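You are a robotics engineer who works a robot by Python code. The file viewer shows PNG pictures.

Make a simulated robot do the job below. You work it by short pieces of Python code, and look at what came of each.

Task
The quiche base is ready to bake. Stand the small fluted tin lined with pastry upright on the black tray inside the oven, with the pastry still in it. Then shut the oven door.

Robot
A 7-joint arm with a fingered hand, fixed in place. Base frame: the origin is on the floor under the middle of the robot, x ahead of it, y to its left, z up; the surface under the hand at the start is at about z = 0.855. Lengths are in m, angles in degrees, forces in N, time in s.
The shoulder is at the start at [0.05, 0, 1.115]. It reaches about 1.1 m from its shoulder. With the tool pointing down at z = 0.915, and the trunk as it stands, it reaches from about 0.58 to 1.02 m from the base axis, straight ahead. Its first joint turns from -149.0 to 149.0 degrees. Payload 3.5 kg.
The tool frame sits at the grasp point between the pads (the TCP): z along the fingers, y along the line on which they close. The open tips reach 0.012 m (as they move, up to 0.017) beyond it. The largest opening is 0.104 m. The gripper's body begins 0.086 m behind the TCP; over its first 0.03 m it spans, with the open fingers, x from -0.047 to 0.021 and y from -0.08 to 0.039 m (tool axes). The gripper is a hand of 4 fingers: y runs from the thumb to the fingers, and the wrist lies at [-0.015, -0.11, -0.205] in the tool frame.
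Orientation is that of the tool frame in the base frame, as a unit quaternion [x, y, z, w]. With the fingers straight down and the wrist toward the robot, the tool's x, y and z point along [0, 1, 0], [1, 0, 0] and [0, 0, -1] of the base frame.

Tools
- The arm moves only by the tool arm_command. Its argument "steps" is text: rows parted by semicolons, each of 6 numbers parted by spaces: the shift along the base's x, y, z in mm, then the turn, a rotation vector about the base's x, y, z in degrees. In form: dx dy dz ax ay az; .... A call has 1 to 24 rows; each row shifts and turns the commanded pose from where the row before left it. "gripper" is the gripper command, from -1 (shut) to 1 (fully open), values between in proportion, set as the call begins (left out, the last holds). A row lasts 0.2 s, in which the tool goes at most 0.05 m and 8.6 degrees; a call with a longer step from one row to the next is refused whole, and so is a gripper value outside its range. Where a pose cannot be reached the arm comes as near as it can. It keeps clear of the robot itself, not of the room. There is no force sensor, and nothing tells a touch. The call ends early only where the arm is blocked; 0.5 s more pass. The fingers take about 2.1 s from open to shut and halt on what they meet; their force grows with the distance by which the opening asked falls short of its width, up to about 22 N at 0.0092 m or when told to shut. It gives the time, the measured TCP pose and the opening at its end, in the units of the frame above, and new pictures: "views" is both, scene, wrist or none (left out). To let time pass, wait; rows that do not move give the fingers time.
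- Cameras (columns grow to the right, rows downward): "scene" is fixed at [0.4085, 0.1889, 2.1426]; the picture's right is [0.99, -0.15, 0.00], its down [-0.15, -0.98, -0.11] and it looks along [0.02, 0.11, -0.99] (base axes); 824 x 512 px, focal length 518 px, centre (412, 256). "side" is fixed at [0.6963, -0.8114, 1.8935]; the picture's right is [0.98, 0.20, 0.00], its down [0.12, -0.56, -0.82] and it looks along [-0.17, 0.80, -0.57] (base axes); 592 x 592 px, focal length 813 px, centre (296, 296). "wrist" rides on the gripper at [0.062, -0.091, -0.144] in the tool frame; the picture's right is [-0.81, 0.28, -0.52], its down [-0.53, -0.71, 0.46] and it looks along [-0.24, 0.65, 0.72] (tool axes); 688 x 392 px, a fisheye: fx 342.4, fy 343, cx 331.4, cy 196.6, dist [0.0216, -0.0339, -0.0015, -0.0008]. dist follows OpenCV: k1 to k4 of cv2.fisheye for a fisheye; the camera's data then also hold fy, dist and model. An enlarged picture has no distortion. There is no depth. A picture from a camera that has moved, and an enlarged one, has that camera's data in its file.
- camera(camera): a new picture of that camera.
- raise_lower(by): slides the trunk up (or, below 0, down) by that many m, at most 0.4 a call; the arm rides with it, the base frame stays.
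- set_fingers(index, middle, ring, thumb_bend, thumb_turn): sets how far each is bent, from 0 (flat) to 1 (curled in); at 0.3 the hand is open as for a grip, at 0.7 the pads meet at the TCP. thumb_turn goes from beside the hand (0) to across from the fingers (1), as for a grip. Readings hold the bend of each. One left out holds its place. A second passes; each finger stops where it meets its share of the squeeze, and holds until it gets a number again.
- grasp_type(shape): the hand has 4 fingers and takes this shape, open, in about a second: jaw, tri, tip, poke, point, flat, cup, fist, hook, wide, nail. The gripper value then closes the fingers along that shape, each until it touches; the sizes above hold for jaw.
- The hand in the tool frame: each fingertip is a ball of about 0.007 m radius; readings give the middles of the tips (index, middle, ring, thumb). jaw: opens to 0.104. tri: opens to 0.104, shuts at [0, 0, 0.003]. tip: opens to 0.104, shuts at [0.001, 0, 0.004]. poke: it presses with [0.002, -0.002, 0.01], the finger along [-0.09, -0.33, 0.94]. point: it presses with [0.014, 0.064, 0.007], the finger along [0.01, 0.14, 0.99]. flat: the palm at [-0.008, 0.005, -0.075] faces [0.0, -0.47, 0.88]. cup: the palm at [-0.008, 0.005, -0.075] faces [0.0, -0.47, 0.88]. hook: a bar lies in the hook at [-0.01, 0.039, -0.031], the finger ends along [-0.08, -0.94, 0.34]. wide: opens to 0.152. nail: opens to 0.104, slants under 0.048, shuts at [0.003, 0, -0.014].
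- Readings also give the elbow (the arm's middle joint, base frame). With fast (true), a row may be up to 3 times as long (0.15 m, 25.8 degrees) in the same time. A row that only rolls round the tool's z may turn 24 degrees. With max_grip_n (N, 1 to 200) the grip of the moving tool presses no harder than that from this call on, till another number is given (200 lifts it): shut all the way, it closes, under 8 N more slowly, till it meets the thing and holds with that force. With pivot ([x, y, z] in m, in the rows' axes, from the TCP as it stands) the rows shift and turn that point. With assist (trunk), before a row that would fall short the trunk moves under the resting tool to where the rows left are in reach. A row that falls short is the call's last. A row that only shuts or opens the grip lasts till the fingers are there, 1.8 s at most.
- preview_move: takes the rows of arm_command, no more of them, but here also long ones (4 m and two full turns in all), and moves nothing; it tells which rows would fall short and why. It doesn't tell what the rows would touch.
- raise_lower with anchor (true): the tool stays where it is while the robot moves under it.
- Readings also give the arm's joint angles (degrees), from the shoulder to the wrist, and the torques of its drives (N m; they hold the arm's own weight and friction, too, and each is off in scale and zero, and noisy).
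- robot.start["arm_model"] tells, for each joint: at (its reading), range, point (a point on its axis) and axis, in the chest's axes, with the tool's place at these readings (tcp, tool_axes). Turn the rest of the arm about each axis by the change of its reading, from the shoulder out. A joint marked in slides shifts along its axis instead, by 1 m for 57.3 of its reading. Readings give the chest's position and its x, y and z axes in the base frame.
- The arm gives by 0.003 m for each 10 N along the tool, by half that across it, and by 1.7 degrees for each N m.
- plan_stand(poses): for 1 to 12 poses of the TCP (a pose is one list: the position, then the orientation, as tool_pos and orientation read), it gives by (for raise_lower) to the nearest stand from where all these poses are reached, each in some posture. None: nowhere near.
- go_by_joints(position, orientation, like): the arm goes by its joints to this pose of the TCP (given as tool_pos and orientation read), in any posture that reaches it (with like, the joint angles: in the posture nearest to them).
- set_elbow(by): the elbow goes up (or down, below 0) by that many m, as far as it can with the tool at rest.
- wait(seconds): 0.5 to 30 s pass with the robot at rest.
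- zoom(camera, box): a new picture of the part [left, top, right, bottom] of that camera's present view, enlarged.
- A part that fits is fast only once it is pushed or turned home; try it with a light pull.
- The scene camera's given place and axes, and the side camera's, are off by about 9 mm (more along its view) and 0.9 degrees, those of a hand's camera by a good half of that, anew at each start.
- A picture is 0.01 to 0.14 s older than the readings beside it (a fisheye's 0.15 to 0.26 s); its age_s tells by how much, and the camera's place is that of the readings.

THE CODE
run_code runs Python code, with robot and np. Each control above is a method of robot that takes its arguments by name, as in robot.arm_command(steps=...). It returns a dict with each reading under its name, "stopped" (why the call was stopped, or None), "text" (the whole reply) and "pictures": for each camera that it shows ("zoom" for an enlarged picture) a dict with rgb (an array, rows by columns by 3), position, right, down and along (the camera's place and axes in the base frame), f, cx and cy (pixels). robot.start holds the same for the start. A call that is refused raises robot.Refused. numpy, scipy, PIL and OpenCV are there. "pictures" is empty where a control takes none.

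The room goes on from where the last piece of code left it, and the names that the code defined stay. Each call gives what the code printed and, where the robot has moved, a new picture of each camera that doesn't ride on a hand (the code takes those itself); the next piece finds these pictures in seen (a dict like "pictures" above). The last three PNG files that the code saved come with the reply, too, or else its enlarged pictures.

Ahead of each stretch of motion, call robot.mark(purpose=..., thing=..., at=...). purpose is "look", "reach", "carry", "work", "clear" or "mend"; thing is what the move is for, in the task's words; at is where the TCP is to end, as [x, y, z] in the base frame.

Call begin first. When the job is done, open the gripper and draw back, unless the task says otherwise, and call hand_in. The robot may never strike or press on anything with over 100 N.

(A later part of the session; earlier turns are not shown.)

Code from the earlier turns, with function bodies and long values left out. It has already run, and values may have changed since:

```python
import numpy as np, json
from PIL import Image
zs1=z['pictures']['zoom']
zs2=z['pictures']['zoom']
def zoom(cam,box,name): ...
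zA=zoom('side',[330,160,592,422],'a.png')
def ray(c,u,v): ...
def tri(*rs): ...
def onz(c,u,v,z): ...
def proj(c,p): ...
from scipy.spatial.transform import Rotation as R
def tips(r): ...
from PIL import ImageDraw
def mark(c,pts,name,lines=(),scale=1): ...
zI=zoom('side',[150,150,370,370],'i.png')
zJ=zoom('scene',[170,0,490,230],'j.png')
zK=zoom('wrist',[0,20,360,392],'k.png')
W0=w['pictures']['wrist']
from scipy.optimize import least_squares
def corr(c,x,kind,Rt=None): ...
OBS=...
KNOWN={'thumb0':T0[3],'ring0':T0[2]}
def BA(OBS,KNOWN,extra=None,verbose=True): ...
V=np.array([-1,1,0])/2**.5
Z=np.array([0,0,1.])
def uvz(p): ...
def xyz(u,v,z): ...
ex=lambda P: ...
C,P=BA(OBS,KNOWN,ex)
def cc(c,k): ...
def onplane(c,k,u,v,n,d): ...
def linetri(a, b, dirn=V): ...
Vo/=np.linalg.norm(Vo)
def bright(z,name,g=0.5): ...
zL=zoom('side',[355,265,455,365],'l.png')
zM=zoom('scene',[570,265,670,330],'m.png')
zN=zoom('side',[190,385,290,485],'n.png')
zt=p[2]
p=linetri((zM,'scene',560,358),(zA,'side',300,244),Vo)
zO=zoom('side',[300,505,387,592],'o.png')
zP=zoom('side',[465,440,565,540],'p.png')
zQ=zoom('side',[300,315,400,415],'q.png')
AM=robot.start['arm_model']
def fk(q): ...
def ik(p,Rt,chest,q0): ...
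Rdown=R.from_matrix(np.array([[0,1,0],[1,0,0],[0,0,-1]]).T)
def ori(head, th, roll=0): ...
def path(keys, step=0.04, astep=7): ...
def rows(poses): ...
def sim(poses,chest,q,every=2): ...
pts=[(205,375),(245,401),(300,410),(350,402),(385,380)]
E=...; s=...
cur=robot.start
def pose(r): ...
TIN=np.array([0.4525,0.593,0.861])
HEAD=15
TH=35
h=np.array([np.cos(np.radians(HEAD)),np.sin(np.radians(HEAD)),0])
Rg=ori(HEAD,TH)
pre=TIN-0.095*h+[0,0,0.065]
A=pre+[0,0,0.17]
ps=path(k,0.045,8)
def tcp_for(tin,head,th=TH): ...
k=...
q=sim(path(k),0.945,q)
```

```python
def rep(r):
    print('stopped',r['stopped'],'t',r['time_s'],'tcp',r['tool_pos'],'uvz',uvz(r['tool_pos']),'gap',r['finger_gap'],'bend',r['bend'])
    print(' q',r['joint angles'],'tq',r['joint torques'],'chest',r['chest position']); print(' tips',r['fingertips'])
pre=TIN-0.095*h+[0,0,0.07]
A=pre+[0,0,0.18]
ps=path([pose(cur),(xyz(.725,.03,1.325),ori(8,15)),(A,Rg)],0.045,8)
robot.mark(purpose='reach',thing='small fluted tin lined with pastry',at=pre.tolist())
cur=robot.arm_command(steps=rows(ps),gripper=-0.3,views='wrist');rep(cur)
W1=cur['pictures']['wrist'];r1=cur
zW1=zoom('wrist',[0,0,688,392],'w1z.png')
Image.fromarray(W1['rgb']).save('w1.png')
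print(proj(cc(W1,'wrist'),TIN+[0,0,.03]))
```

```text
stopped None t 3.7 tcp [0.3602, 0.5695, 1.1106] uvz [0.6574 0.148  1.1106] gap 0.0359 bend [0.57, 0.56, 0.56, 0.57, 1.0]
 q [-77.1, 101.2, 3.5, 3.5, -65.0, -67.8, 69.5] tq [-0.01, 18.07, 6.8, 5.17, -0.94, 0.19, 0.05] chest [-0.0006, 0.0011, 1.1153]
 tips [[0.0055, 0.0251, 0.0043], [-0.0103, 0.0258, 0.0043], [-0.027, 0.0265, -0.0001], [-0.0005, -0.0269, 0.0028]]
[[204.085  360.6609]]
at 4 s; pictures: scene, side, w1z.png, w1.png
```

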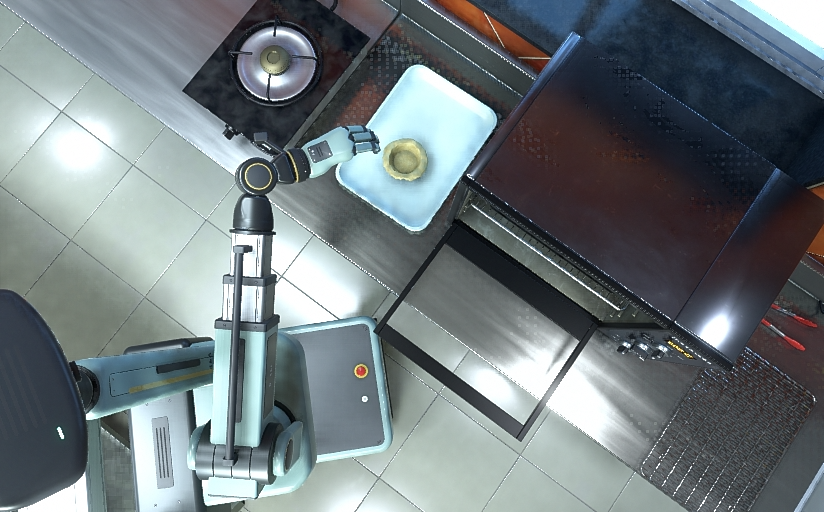

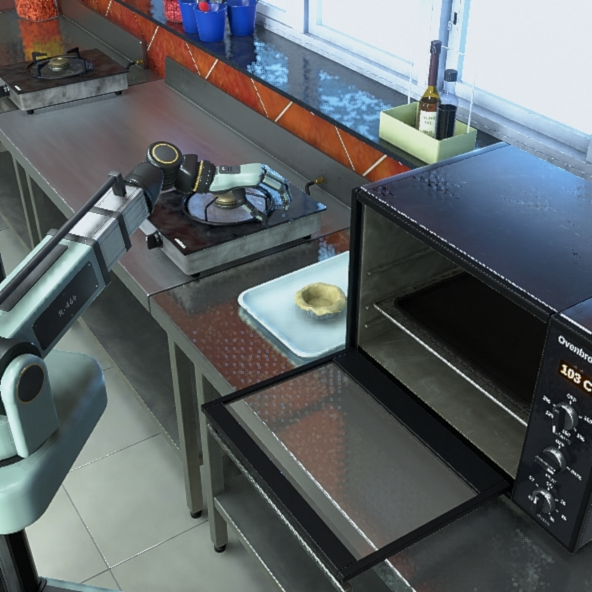

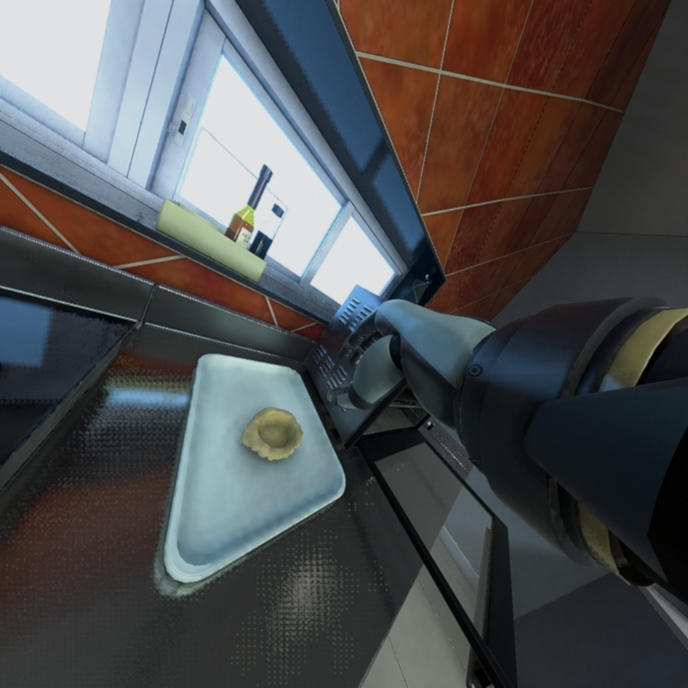

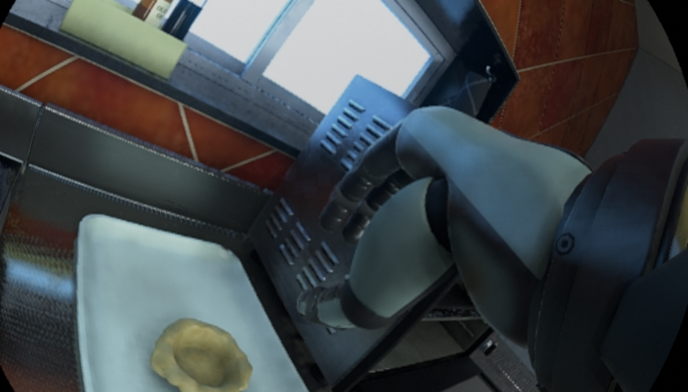

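```python
zS1=zoom('side',[200,130,300,230],'s1.png'); mark(cc(zS1,'side'),tips(cur),'s1.png')
zS2=zoom('scene',[300,105,440,192],'s2.png'); mark(cc(zS2,'scene'),tips(cur),'s2.png')
zW2=zoom('wrist',[130,150,400,392],'w2.png'); mark(cc(zW2,'wrist'),tips(cur),'w2.png')
```

```text
at 4 s; pictures: s1.png, s2.png, w2.png
```

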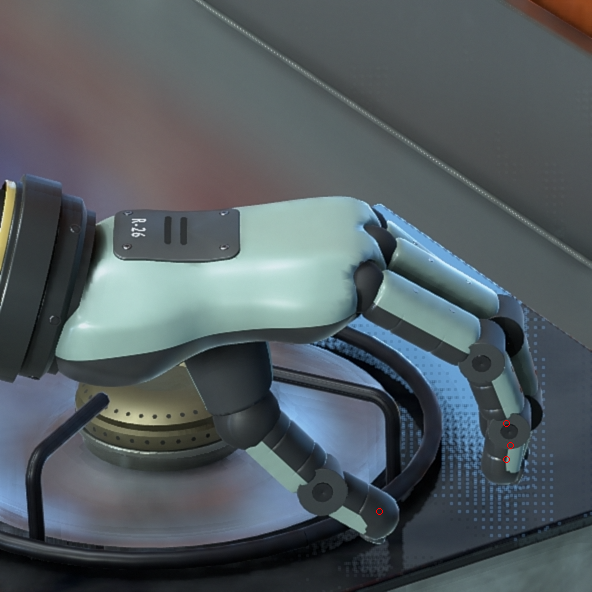

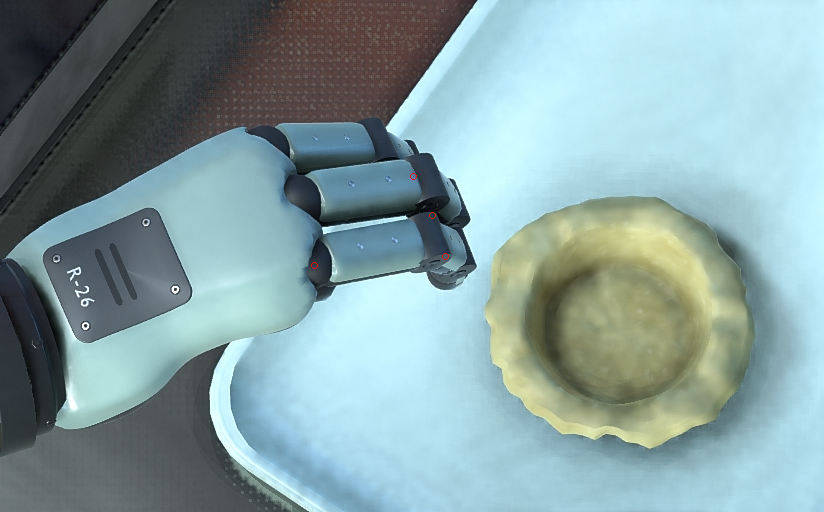

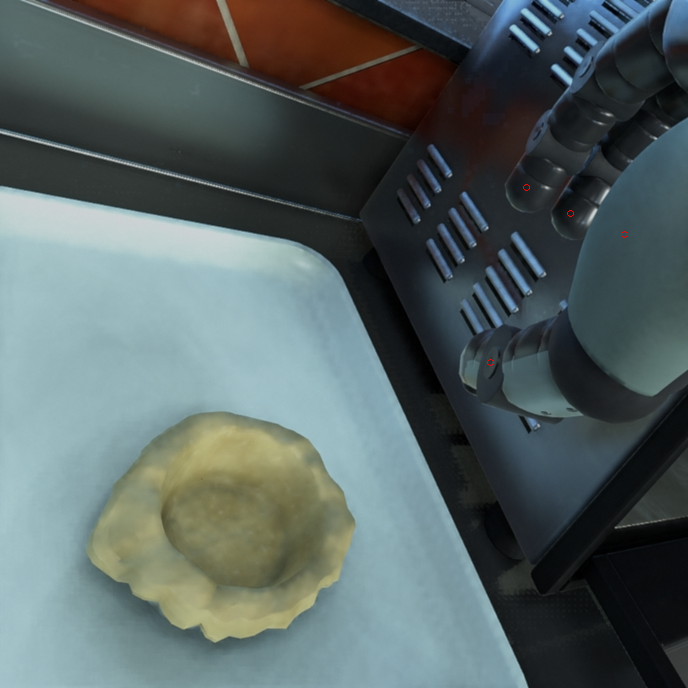

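```python
cur=robot.raise_lower(by=-0.18);rep(cur)
r2=cur
W2=robot.camera(camera='wrist')['pictures']['wrist']
uv=proj(cc(W2,'wrist'),TIN+[0,0,.02])[0];print(uv)
zW3=zoom('wrist',[uv[0]-110,uv[1]-110,uv[0]+110,uv[1]+110],'w3.png')
zS3=zoom('side',[250,240,350,340],'s3.png')
zS4=zoom('scene',[325,110,445,200],'s4.png')
```

```text
stopped None t 6.2 tcp [0.3606, 0.5691, 0.9323] uvz [0.6574 0.1474 0.9323] gap 0.0359 bend [0.57, 0.56, 0.56, 0.57, 1.0]
 q [-77.1, 101.4, 3.5, 3.5, -64.9, -67.8, 69.3] tq [-0.42, 17.31, 7.13, 5.36, -1.08, 0.2, 0.15] chest [-0.0014, -0.0, 0.9334]
 tips [[0.0055, 0.0251, 0.0043], [-0.0103, 0.0258, 0.0043], [-0.027, 0.0265, -0.0001], [-0.0005, -0.0269, 0.0028]]
[287.3827 247.3245]
at 6 s; pictures: scene, side, w3.png, s3.png, s4.png
```

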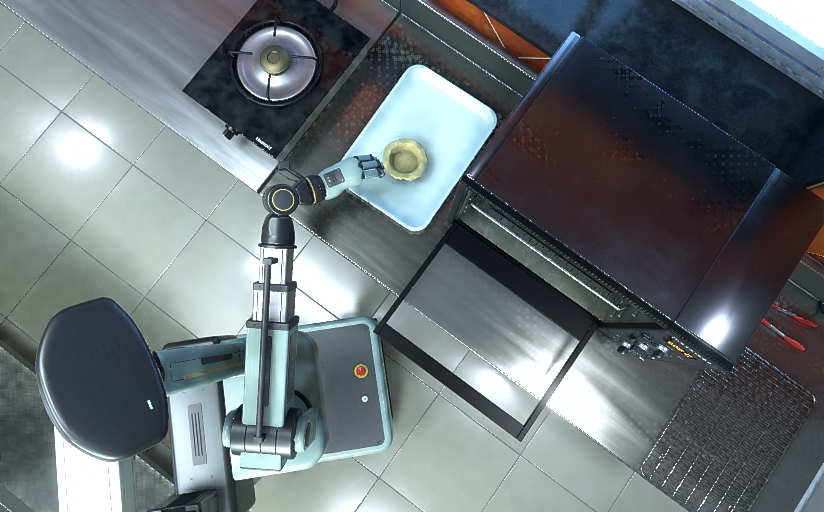

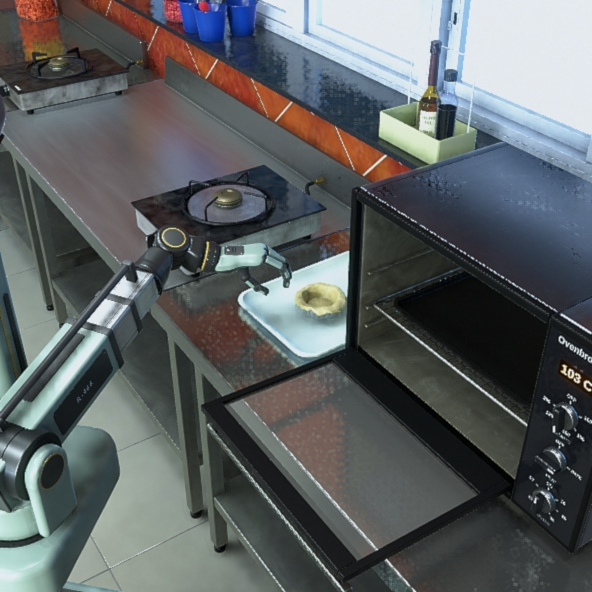

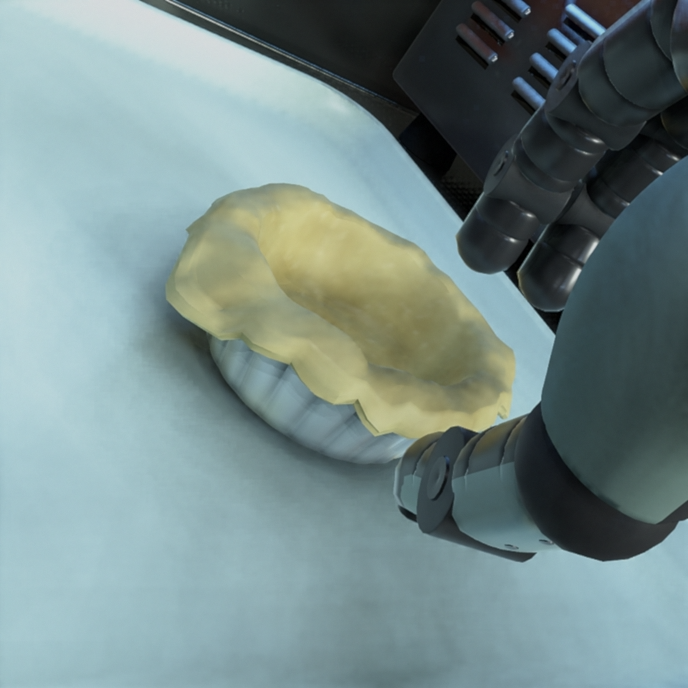

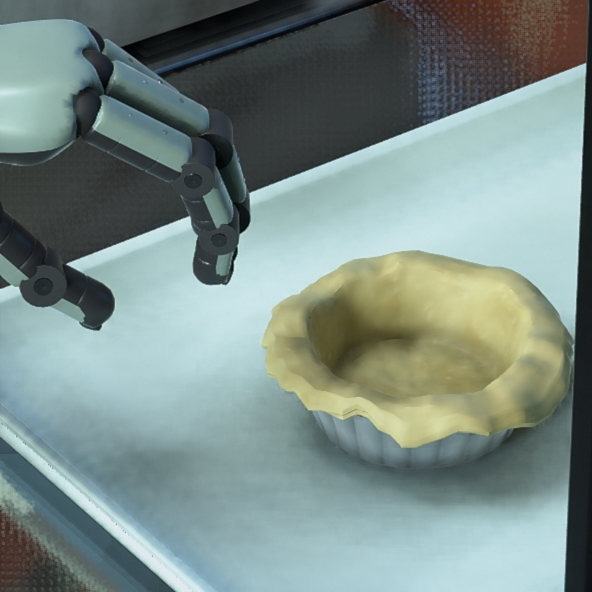

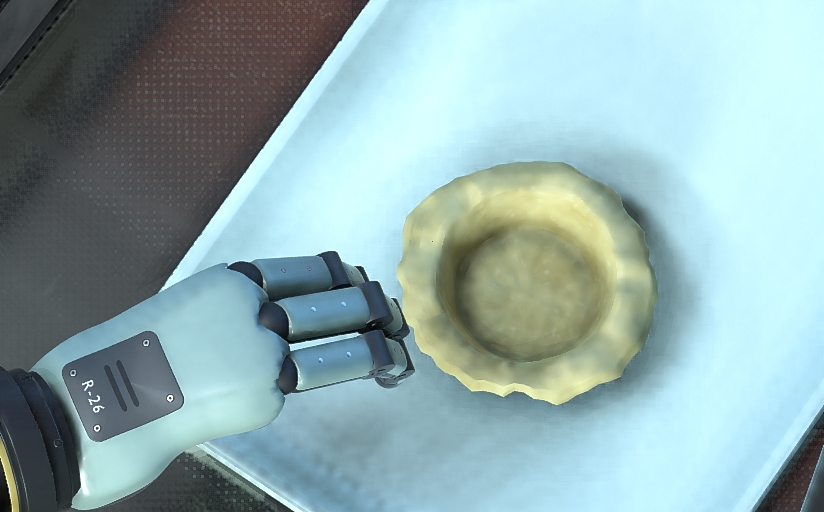

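```python
def label(c,pts,name,lines=()):
    mark(c,[],name,lines); im=Image.open(name);d=ImageDraw.Draw(im)
    for i,(u,v) in enumerate(proj(c,pts)):
        d.ellipse([u-2,v-2,u+2,v+2],outline=(255,0,0));d.text((u+3,v+3),str(i),fill=(255,0,0))
    im.save(name)
def circ(c,r,z): 
    a=np.radians(np.arange(0,361,10));return np.c_[c[0]+r*np.cos(a),c[1]+r*np.sin(a),np.full(len(a),z)]
zT=zoom('scene',[372,135,438,185],'t.png')
pp=[(303,197),(297,245),(302,287),(314,307),(331,328),(362,352),(392,357),(441,364),(495,341),(530,262),(499,184),(450,148),(390,148),(345,164)]
E=np.array([onplane(zs1,'scene',*a,Z,0.885) for a in pp])
label(cc(zT,'scene'),E,'t.png')
label(cc(zW3,'wrist'),E,'w3.png',[circ(TIN,.037,.861)])
label(cc(zS3,'side'),E,'s3.png',[circ(TIN,.037,.861)])
```

```text
at 6 s; pictures: t.png, w3.png, s3.png
```

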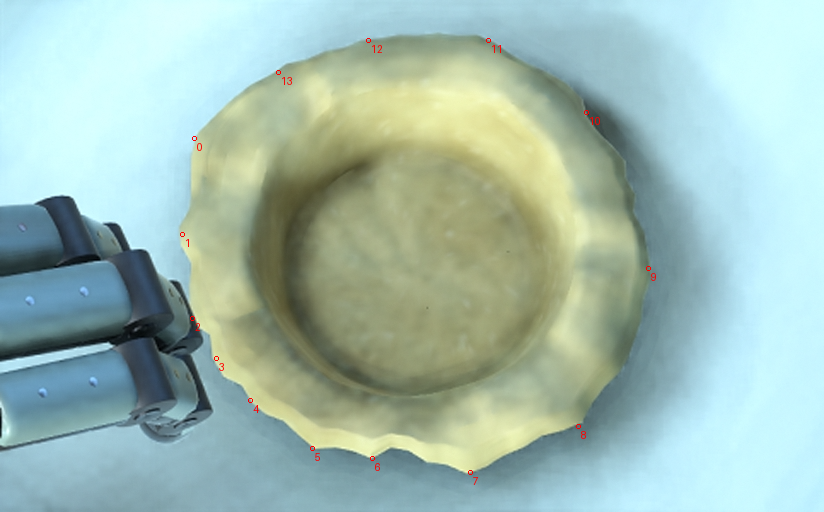

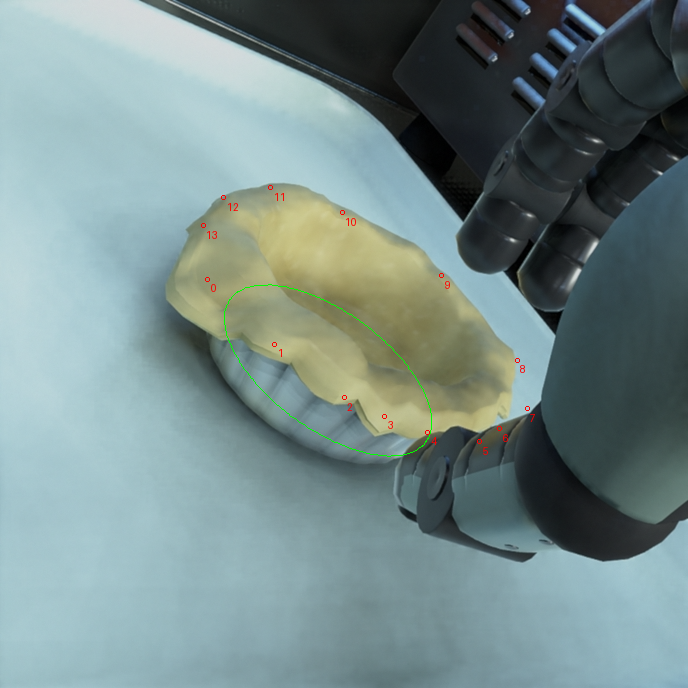

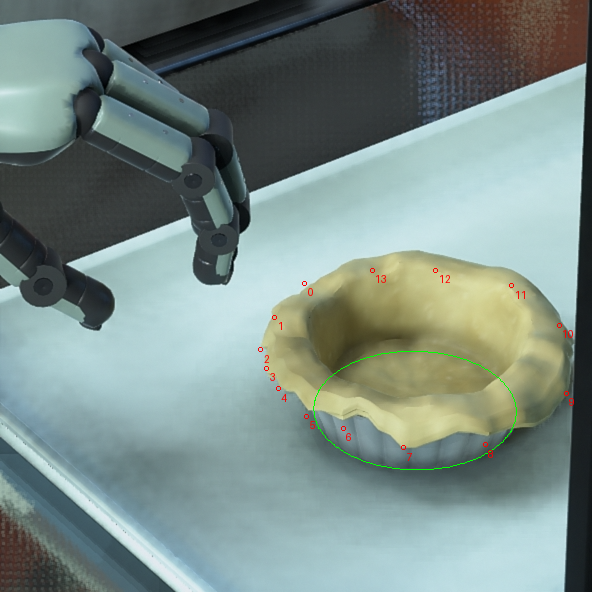

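```python
label(cc(zW2,'wrist'),E,'w2.png',[circ(TIN,.037,.861)])
zW4=zoom('wrist',[uv[0]-65,uv[1]-65,uv[0]+65,uv[1]+65],'w4.png')
mark(cc(zW3,'wrist'),tips(r2),'w3.png')
```

```text
at 6 s; pictures: w2.png, w4.png, w3.png
```

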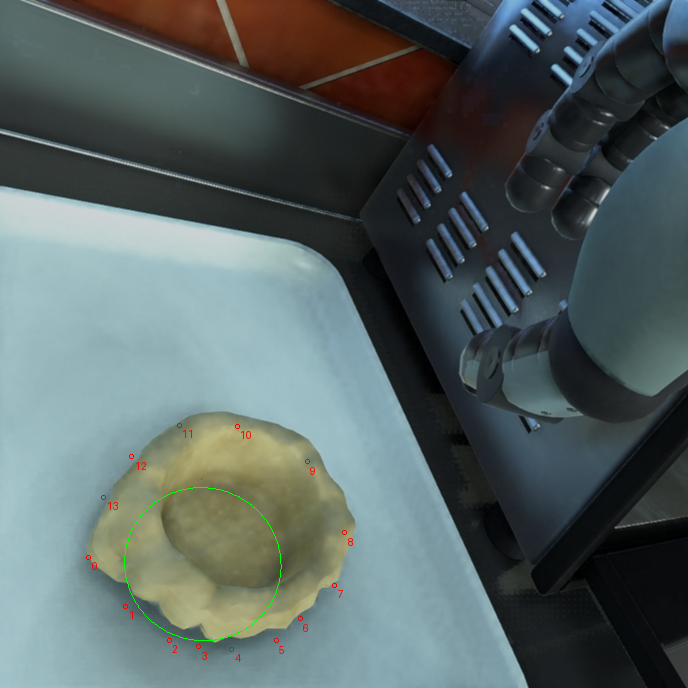

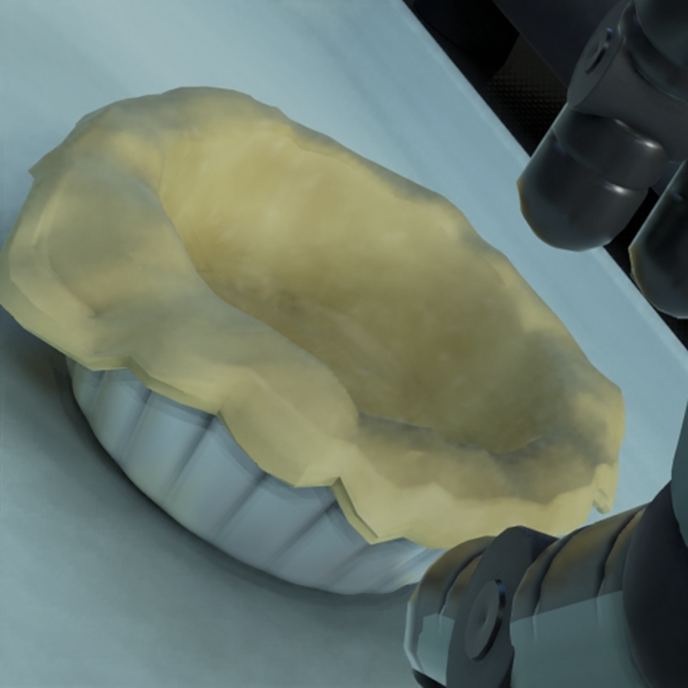

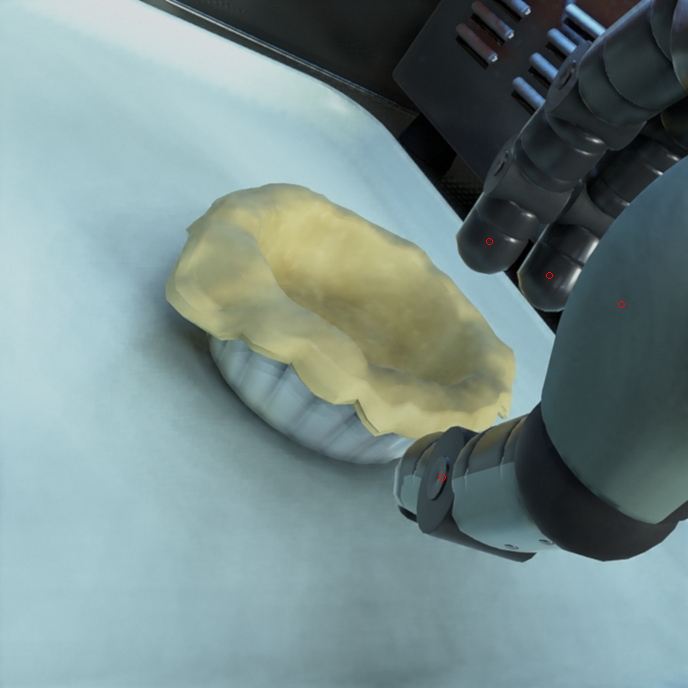

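```python
T1=tips(r1);T2=tips(r2)
KNOWN.update(i2=T2[0],m2=T2[1],r2=T2[2],t2=T2[3],r1=T1[2],t1=T1[3])
OBS=[o for o in OBS if o[0] not in('tin',) and not (o[0]=='thumb0' and o[1]=='wrist')]
OBS+=[('i2','wrist',zW3,488,243,2.5),('m2','wrist',zW3,548,282,3),('t2','side',zS3,96,304,3),('r2','side',zS3,212,265,3),
('t1','side',zS1,378,511,3),('r1','side',zS1,503,464,3),('r1','scene',zS2,448,270,3),
('p0','wrist',zW2,88,553,3),('p0','wrist',zW4,0,290,8),('p0','scene',zT,194,140,3),
('p2','wrist',zW2,183,628,3),('p2','wrist',zW4,296,486,5),('p2','scene',zT,190,312,6),
('pn','wrist',zW2,199,624,2),('pn','wrist',zW4,337,478,3),
('p3','wrist',zW2,217,641,2),('p3','wrist',zW4,370,543,3),('p3','scene',zT,216,360,4),('p3','side',zS3,266,372,3),
('p5','wrist',zW2,285,628,3),('p5','scene',zT,312,449,3),
('p7','wrist',zW2,341,577,3),('p7','wrist',zW4,605,512,5),('p7','scene',zT,473,472,3),('p7','side',zS3,408,447,2),
('p8','wrist',zW2,354,525,3),('p8','wrist',zW4,622,393,6),('p8','scene',zT,578,427,4),('p8','side',zS3,487,436,4),
('oBLb','wrist',zW2,360,218,2),('oBLb','wrist',zW3,393,75,3)]
C,P=BA(OBS,KNOWN,ex)
bw=[(74,390),(112,462),(170,520),(240,566),(320,590),(385,593)]
bs=[(322,430),(350,454),(385,465),(420,467),(460,461),(495,448)]
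def fb(x):
    E=[onplane(zW4,'wrist',*a,Z,x[2]) for a in bw]+[onplane(zS3,'side',*a,Z,x[2]) for a in bs]
    E=np.array(E);return np.hypot(*(E[:,:2]-x[:2]).T)-x[3]
s=least_squares(fb,[.45,.59,.86,.037]);print('base',s.x,s.fun)
TIN=s.x[:3].copy()
for n in ['p0','p2','pn','p3','p5','p7','p8']:
    d=P[n]-TIN;print(n,'r',np.hypot(*d[:2]).round(4),'az',np.degrees(np.arctan2(d[1],d[0])).round(0)%360,'h',d[2].round(4))
```

```text
scene [-0.0035  0.0077  0.0072] [ 0.7504 -0.2672 -0.2921]
side [-0.0068 -0.002   0.0025] [-0.1658  0.1695 -0.1759]
wrist [ 0.0041 -0.0035 -0.0121] [-0.4687 -0.3736  0.6457]
burn [0.1749 0.8697 0.97  ] uv [0.7386 0.4913 0.97  ] sd [0.0021 0.0041 0.0038]
dFL [0.3145 0.1836 0.9231] uv [ 0.3522 -0.0925  0.9231] sd [0.0016 0.0017 0.0022]
dFR [ 0.6091 -0.1119  0.9228] uv [ 0.3516 -0.5098  0.9228] sd [0.0019 0.0019 0.0022]
ifR [ 0.6253 -0.0797  0.9215] uv [ 0.3858 -0.4985  0.9215] sd [0.0019 0.0022 0.003 ]
ipL [0.5169 0.3685 0.9127] uv [ 0.6261 -0.1049  0.9127] sd [0.0014 0.0021 0.0022]
ipR [0.7941 0.089  0.9127] uv [ 0.6244 -0.4986  0.9127] sd [0.0017 0.0019 0.0022]
oBLb [0.7925 0.6849 0.8744] uv [ 1.0447 -0.0761  0.8744] sd [0.0101 0.0028 0.0042]
p0 [0.404  0.6382 0.8739] uv [0.737  0.1656 0.8739] sd [0.0011 0.0009 0.0014]
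p2 [0.3971 0.5887 0.8812] uv [0.6971 0.1355 0.8812] sd [0.0014 0.0007 0.0012]
p3 [0.4011 0.5754 0.8791] uv [0.6905 0.1232 0.8791] sd [0.0009 0.0006 0.0007]
p5 [0.421  0.5519 0.8836] uv [0.6879 0.0926 0.8836] sd [0.001 0.001 0.002]
p7 [0.4591 0.5418 0.879 ] uv [0.7077 0.0585 0.879 ] sd [0.0008 0.0008 0.0008]
p8 [0.4863 0.5476 0.8851] uv [0.7311 0.0433 0.8851] sd [0.001  0.0009 0.0011]
pn [0.4019 0.5842 0.8827] uv [0.6973 0.1289 0.8827] sd [0.0018 0.0006 0.0012]
stBR [0.4129 0.9019 0.9356] uv [0.9296 0.3458 0.9356] sd [0.0015 0.0027 0.0022]
stFR [0.1408 0.6324 0.9358] uv [0.5467 0.3476 0.9358] sd [0.0014 0.0023 0.0022]
tBL [0.788  0.6775 1.245 ] uv [ 1.0363 -0.0782  1.245 ] sd [0.002  0.0027 0.0026]
tFR [0.8576 0.1247 1.2443] uv [ 0.6946 -0.5182  1.2443] sd [0.0015 0.0019 0.002 ]
[('dFL', 'scene', [-1.7, -0.5]), ('dFL', 'wrist', [1.5, -2.0]), ('dFR', 'wrist', [2.6, 1.2]), ('tBL', 'side', [1.6, -1.0]), ('tBL', 'wrist', [0.4, 1.6]), ('i2', 'wrist', [0.6, 2.6]), ('t2', 'side', [-0.3, -2.1]), ('r2', 'side', [1.1, -2.1]), ('p0', 'wrist', [1.3, 1.1]), ('p0', 'scene', [0.0, -1.4]), ('p2', 'scene', [0.7, 1.7]), ('p3', 'wrist', [-3.4, 1.2]), ('p3', 'wrist', [0.8, -2.6]), ('p3', 'scene', [0.7, 3.5]), ('p3', 'side', [0.2, 2.0]), ('p7', 'wrist', [-1.9, 0.6]), ('p7', 'wrist', [1.6, -2.3]), ('p7', 'side', [-0.3, 1.9])]
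base [0.4502 0.6002 0.854  0.0366] [-0.0011 -0.0002  0.0006  0.0014  0.001   0.0018 -0.0014 -0.001  -0.001
 -0.0012 -0.0006  0.0017]
p0 r 0.0598 az 141.0 h 0.0199
p2 r 0.0543 az 192.0 h 0.0272
pn r 0.0508 az 198.0 h 0.0287
p3 r 0.055 az 207.0 h 0.0251
p5 r 0.0565 az 239.0 h 0.0296
p7 r 0.0591 az 279.0 h 0.025
p8 r 0.0638 az 304.0 h 0.0311
at 6 s; pictures: none, as the robot has not moved
```

```python
C_all=C
drop=[zW2,W0,zK]
OL=[o for o in OBS if not any(o[2] is d for d in drop) and o[0] not in('pn','oBLb','p5')]
OL+=[('r2','scene',zS4,391,374,3)]
C,P=BA(OL,KNOWN,ex)
s=least_squares(fb,[.45,.59,.86,.037]);print('base',s.x,s.fun)
TIN=s.x[:3].copy()
for n in ['p0','p2','p3','p7','p8']:
    d=P[n]-TIN;print(n,'r',np.hypot(*d[:2]).round(4),'az',np.degrees(np.arctan2(d[1],d[0])).round(0)%360,'h',d[2].round(4))
mark(cc(zS3,'side'),T2,'s3.png',[circ(TIN,s.x[3],TIN[2])])
mark(cc(zW3,'wrist'),T2,'w3.png',[circ(TIN,s.x[3],TIN[2])])
mark(cc(zS4,'scene'),T2,'s4.png',[circ(TIN,.04,TIN[2]+.032)])
```

```text
scene [-0.0017  0.0068  0.0059] [ 0.8067 -0.2076 -0.1321]
side [-0.0032  0.0019 -0.0015] [-0.0813  0.2021 -0.0004]
wrist [0.0019 0.0002 0.0021] [0.0862 0.2706 0.2793]
burn [0.1742 0.8683 0.9715] uv [0.7372 0.4908 0.9715] sd [0.0021 0.0041 0.0038]
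dFL [0.3175 0.1822 0.9263] uv [ 0.3533 -0.0956  0.9263] sd [0.0017 0.0019 0.0024]
dFR [ 0.6102 -0.1113  0.9262] uv [ 0.3528 -0.5102  0.9262] sd [0.0021 0.0021 0.0024]
ifR [ 0.6263 -0.078   0.9231] uv [ 0.3877 -0.498   0.9231] sd [0.002  0.0022 0.003 ]
ipL [0.5169 0.3688 0.9143] uv [ 0.6263 -0.1048  0.9143] sd [0.0014 0.0021 0.0022]
ipR [0.794  0.0906 0.9143] uv [ 0.6255 -0.4974  0.9143] sd [0.0017 0.002  0.0022]
p0 [0.4032 0.6354 0.8787] uv [0.7344 0.1642 0.8787] sd [0.001  0.001  0.0016]
p2 [0.3955 0.5874 0.8858] uv [0.695  0.1357 0.8858] sd [0.0016 0.0008 0.0013]
p3 [0.4001 0.5749 0.8829] uv [0.6895 0.1236 0.8829] sd [0.0009 0.0006 0.0009]
p7 [0.4587 0.5421 0.8809] uv [0.7077 0.059  0.8809] sd [0.0008 0.0008 0.0009]
p8 [0.486  0.5475 0.8878] uv [0.7308 0.0434 0.8878] sd [0.001  0.001  0.0012]
stBR [0.4115 0.9009 0.9373] uv [0.928  0.346  0.9373] sd [0.0016 0.0027 0.0022]
stFR [0.141  0.6312 0.9374] uv [0.5461 0.3466 0.9374] sd [0.0014 0.0023 0.0022]
tBL [0.786  0.6756 1.2446] uv [ 1.0335 -0.078   1.2446] sd [0.0022 0.0033 0.0028]
tFR [0.8575 0.1261 1.2444] uv [ 0.6955 -0.5172  1.2444] sd [0.0015 0.002  0.002 ]
[('tBL', 'side', [1.5, -0.5]), ('i2', 'wrist', [0.1, 1.6]), ('t1', 'side', [-0.2, 1.2]), ('r1', 'scene', [-0.0, -1.2]), ('p2', 'scene', [-0.0, 1.8]), ('p3', 'scene', [0.1, 2.9]), ('p7', 'scene', [-0.3, -1.4]), ('p7', 'side', [-0.3, 1.3]), ('p8', 'wrist', [0.6, 1.4]), ('r2', 'scene', [0.1, -1.7])]
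base [0.4515 0.597  0.8583 0.0359] [-0.0009  0.      0.0005  0.0008 -0.0004 -0.0002  0.0002  0.0003 -0.0002
 -0.0007 -0.0006  0.0013]
p0 r 0.0617 az 141.0 h 0.0204
p2 r 0.0568 az 190.0 h 0.0275
p3 r 0.0559 az 203.0 h 0.0247
p7 r 0.0554 az 277.0 h 0.0226
p8 r 0.0604 az 305.0 h 0.0295
at 6 s; pictures: s3.png, w3.png, s4.png
```

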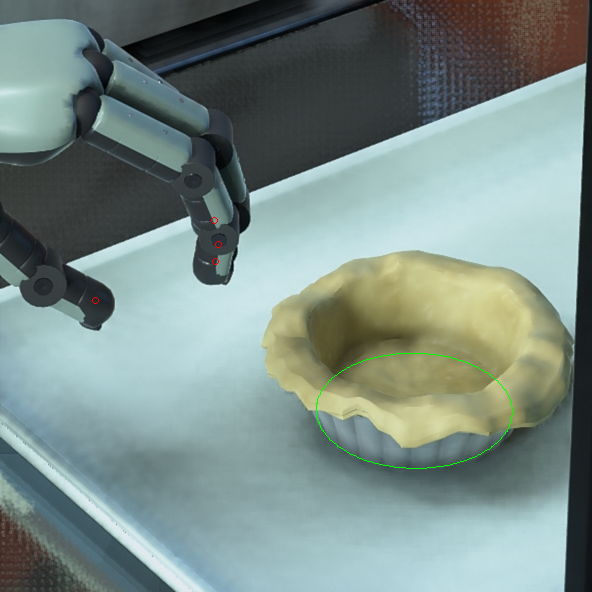

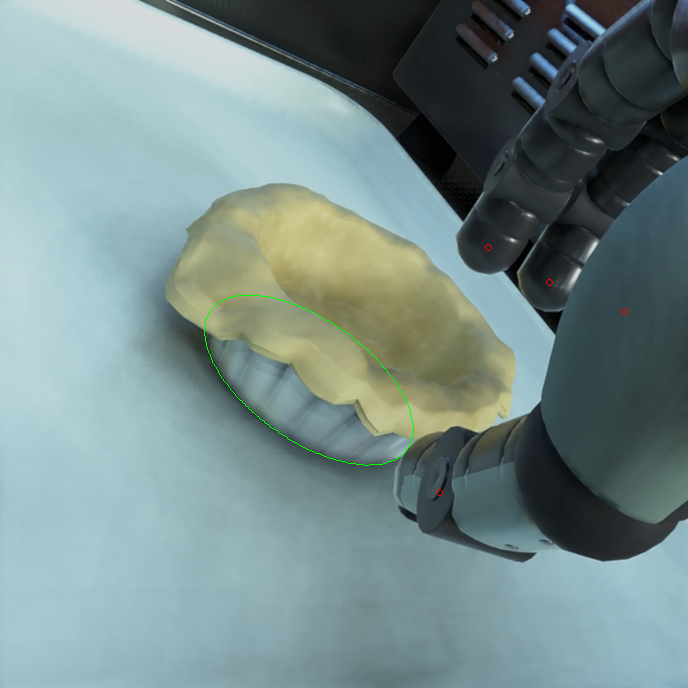

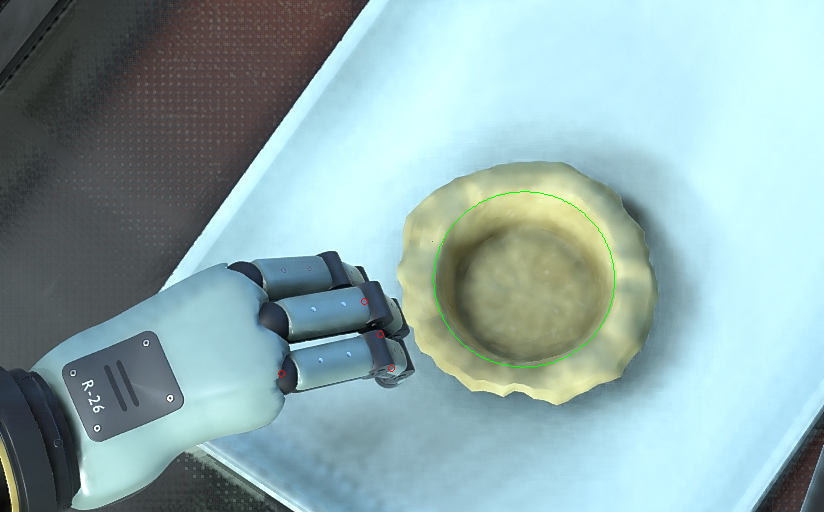

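```python
TH=30;Rg=ori(HEAD,TH);lat=np.cross(Z,h)
robot.mark(purpose='reach',thing='small fluted tin lined with pastry',at=(TIN-0.043*h+[0,0,.018]).tolist())
cur=robot.set_fingers(index=0.47,middle=0.47,ring=0.3,thumb_bend=0.68);rep(cur)
tt=np.array(cur['fingertips'][3])
def thumb_at(r,hh): return (TIN-r*h+0.001*lat+[0,0,hh]-Rg.apply(tt),Rg)
ps=path([pose(cur),thumb_at(.078,.035),thumb_at(.068,.016),thumb_at(.056,.0135)],0.012,3)
for p,Rt in ps:
    F=p+Rt.apply(cur['fingertips'])-TIN
    print([(round(np.hypot(*f[:2]),3),round(f[2],3)) for f in F])
```

```text
stopped None t 7.4 tcp [0.3606, 0.5692, 0.9308] uvz [0.6575 0.1475 0.9308] gap 0.033 bend [0.47, 0.47, 0.31, 0.69, 1.0]
 q [-77.1, 101.2, 3.5, 3.5, -65.0, -67.8, 69.5] tq [-0.33, 17.39, 7.31, 5.06, -1.01, 0.17, 0.1] chest [-0.0008, 0.0008, 0.9345]
 tips [[0.0059, 0.0364, 0.0034], [-0.0106, 0.0374, 0.0045], [-0.0264, 0.0596, -0.0001], [0.0007, -0.0108, 0.0031]]
[(np.float64(0.063), np.float64(0.091)), (np.float64(0.063), np.float64(0.09)), (np.float64(0.055), np.float64(0.107)), (np.float64(0.102), np.float64(0.064))]
[(np.float64(0.055), np.float64(0.083)), (np.float64(0.055), np.float64(0.082)), (np.float64(0.047), np.float64(0.098)), (np.float64(0.095), np.float64(0.057))]
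[(np.float64(0.048), np.float64(0.074)), (np.float64(0.048), np.float64(0.074)), (np.float64(0.041), np.float64(0.089)), (np.float64(0.088), np.float64(0.049))]
[(np.float64(0.042), np.float64(0.065)), (np.float64(0.041), np.float64(0.065)), (np.float64(0.035), np.float64(0.08)), (np.float64(0.082), np.float64(0.041))]
[(np.float64(0.036), np.float64(0.056)), (np.float64(0.036), np.float64(0.055)), (np.float64(0.031), np.float64(0.071)), (np.float64(0.077), np.float64(0.033))]
[(np.float64(0.032), np.float64(0.045)), (np.float64(0.032), np.float64(0.045)), (np.float64(0.029), np.float64(0.06)), (np.float64(0.072), np.float64(0.022))]
[(np.float64(0.026), np.float64(0.039)), (np.float64(0.026), np.float64(0.038)), (np.float64(0.027), np.float64(0.053)), (np.float64(0.067), np.float64(0.015))]
[(np.float64(0.016), np.float64(0.037)), (np.float64(0.017), np.float64(0.036)), (np.float64(0.026), np.float64(0.051)), (np.float64(0.056), np.float64(0.013))]
at 7 s; pictures: scene, side
```

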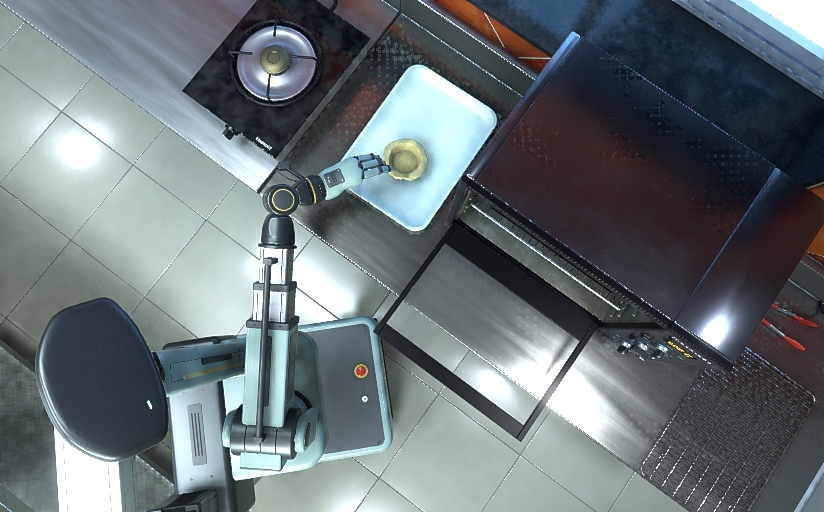

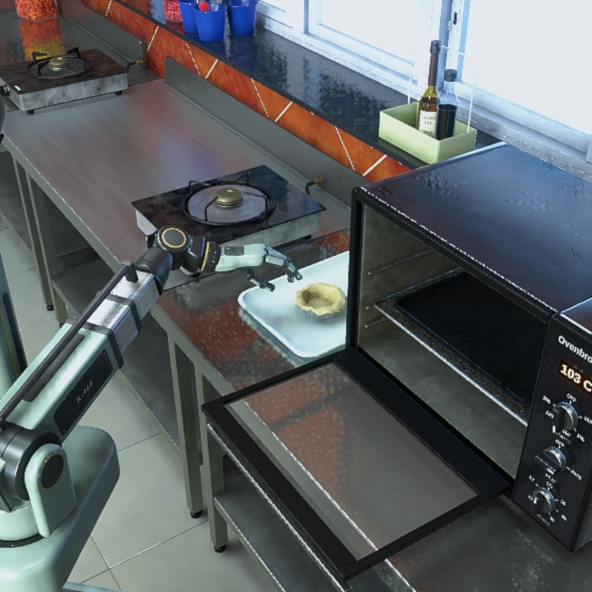

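```python
cmd=(pre.copy(),ori(15,35))
def go(keys,step=0.04,astep=7,**kw):
    global cmd,cur
    ps=path([cmd]+list(keys),step,astep)
    assert len(ps)<=25,len(ps)
    cur=robot.arm_command(steps=rows(ps),**kw);cmd=ps[-1];rep(cur)
    print(' err mm',(np.array(cur['tool_pos'])-cmd[0])*1000,np.degrees((pose(cur)[1]*cmd[1].inv()).as_rotvec()))
    return cur
go([thumb_at(.078,.035),thumb_at(.068,.016),thumb_at(.060,.0125)],0.014,3,max_grip_n=12)
r3=cur;T3=tips(cur);print(T3-TIN)
zW5=zoom('wrist',[230,140,410,320],'w5.png')
zS5=zoom('side',[270,255,350,335],'s5.png')
mark(cc(zW5,'wrist'),T3,'w5.png',[circ(TIN,.036,TIN[2])])
mark(cc(zS5,'side'),T3,'s5.png',[circ(TIN,.036,TIN[2])])
```

```text
stopped None t 9.1 tcp [0.4008, 0.5833, 0.879] uvz [0.6959 0.129  0.879 ] gap 0.0312 bend [0.47, 0.47, 0.3, 0.69, 1.0]
 q [-72.3, 97.0, 4.2, 4.2, -60.0, -63.5, 69.1] tq [-0.1, 18.26, 4.72, 3.69, -0.94, 0.24, 0.12] chest [-0.0008, 0.0008, 0.9345]
 tips [[0.0059, 0.0364, 0.0034], [-0.0106, 0.0374, 0.0045], [-0.0264, 0.0596, -0.0001], [0.0021, -0.0094, 0.003]]
 err mm [-0.1964 -0.4429  0.1338] [ 0.1033 -0.0019  0.0052]
[[-0.0201  0.0006  0.036 ]
 [-0.0145 -0.015   0.0355]
 [ 0.0059 -0.0259  0.0506]
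 [-0.0577 -0.0133  0.0134]]
at 9 s; pictures: scene, side, w5.png, s5.png
```

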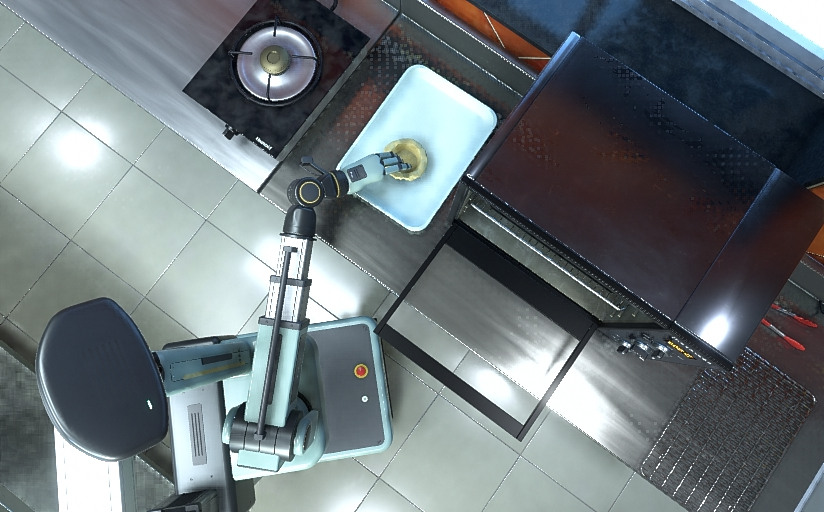

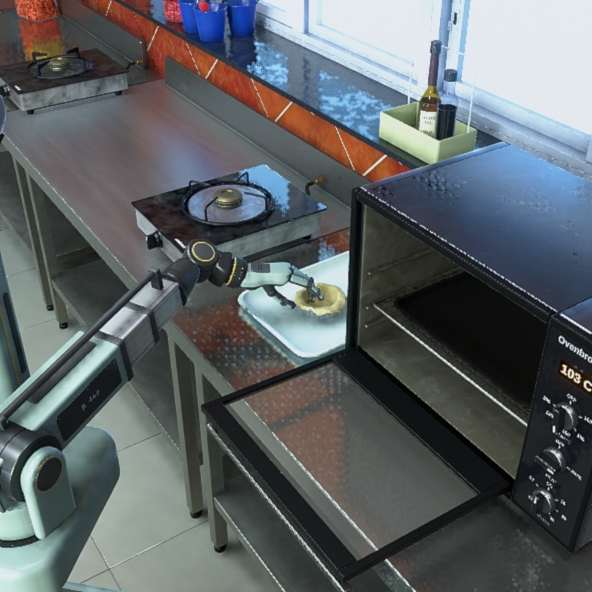

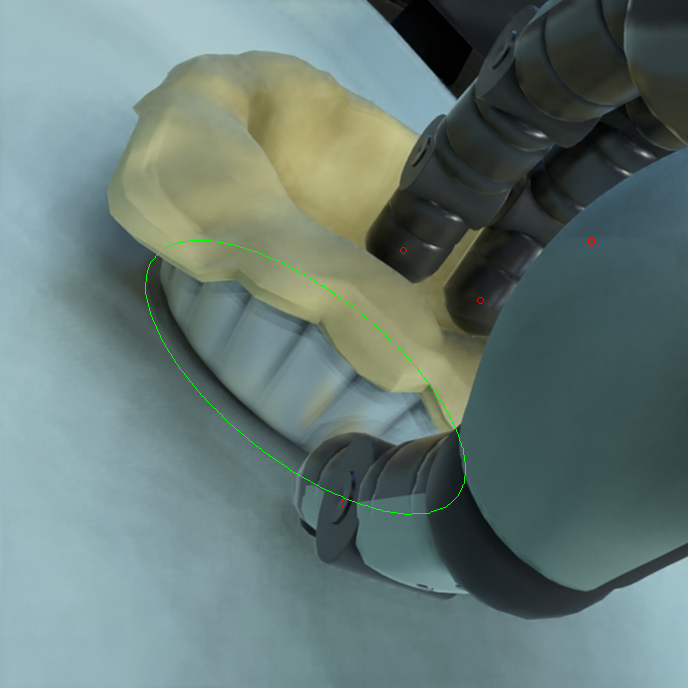

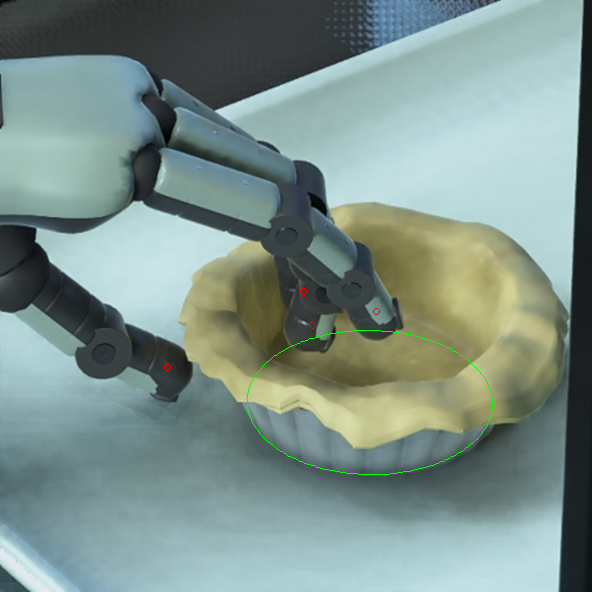

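```python
print(zW4['position'],zW5['position'])
for a,b in [((337,478),(430,384)),((220,413),(320,320)),((132,358),(241,279)),((296,486),(392,393)),((0,290),(108,200)),((30,172),(133,107))]:
    p,e=tri(ray(cc(zW4,'wrist'),*a),ray(cc(zW5,'wrist'),*b));d=p-TIN
    print(p,np.round(e,4),'r',np.hypot(*d[:2]).round(4),'az',np.degrees(np.arctan2(d[1],d[0])).round(0)%360,'h',d[2].round(4))
b5=[(164,305),(190,350),(222,385),(262,418),(305,445)]
def fb2(x):
    E=[onplane(zW4,'wrist',*a,Z,x[2]) for a in bw]+[onplane(zS3,'side',*a,Z,x[2]) for a in bs]+[onplane(zW5,'wrist',*a,Z,x[2]) for a in b5]
    E=np.array(E);return np.hypot(*(E[:,:2]-x[:2]).T)-x[3]
s=least_squares(fb2,[.45,.59,.86,.037]);print('base',s.x,s.fun)
print(T3[3])
```

```text
[0.1921 0.5889 0.9976] [0.2389 0.6049 0.9575]
[0.3864 0.5845 0.8961] [0.0016 0.0016] r 0.0662 az 191.0 h 0.0378
[0.3815 0.6008 0.8962] [0.0015 0.0015] r 0.0701 az 177.0 h 0.0379
[0.3796 0.6123 0.8955] [0.0005 0.0005] r 0.0735 az 168.0 h 0.0372
[0.3849 0.5879 0.8926] [0.0014 0.0014] r 0.0672 az 188.0 h 0.0344
[0.3713 0.629  0.897 ] [0.0012 0.0012] r 0.0863 az 158.0 h 0.0387
[0.3962 0.6391 0.8987] [0.0004 0.0004] r 0.0695 az 143.0 h 0.0404
base [0.4516 0.5956 0.8641 0.0413] [ 0.0008  0.0036  0.0044  0.0042  0.0013 -0.0013 -0.0025  0.      0.0007
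  0.0004 -0.0002  0.0002 -0.0017 -0.0012 -0.0017 -0.0028 -0.0043]
[0.3938 0.5836 0.8717]
at 9 s; pictures: none, as the robot has not moved
```

```python
print(zW3['position'],zW4['position'],W2['position'],zW3['along'],zW4['along'])
zW6=zoom('wrist',[230,140,410,320],'w6.png')
print(zW6['position'],zW6['along'],zW5['position'],zW5['along'])
zS6=zoom('side',[270,250,370,350],'s6.png')
zT6=zoom('scene',[372,135,438,185],'t6.png')
PP=np.array([P[n] for n in['p0','p2','p3','p7','p8']])
label(cc(zW6,'wrist'),PP,'w6.png',[circ(TIN,.036,TIN[2])])
a=np.array(zS6['rgb']);a[...,0]=zs2['rgb'][...,0];Image.fromarray(a).save('s6.png')
a=np.array(zT6['rgb']);a[...,2]=zT['rgb'][...,2];Image.fromarray(a).save('t6.png')
```

```text
[0.1921 0.5889 0.9976] [0.1921 0.5889 0.9976] [0.1921 0.5889 0.9976] [ 0.9743  0.0104 -0.2249] [ 0.9743  0.0104 -0.2249]
[0.2389 0.6049 0.9575] [ 0.9528  0.0029 -0.3036] [0.2389 0.6049 0.9575] [ 0.9528  0.0029 -0.3036]
at 9 s; pictures: w6.png, s6.png, t6.png
```

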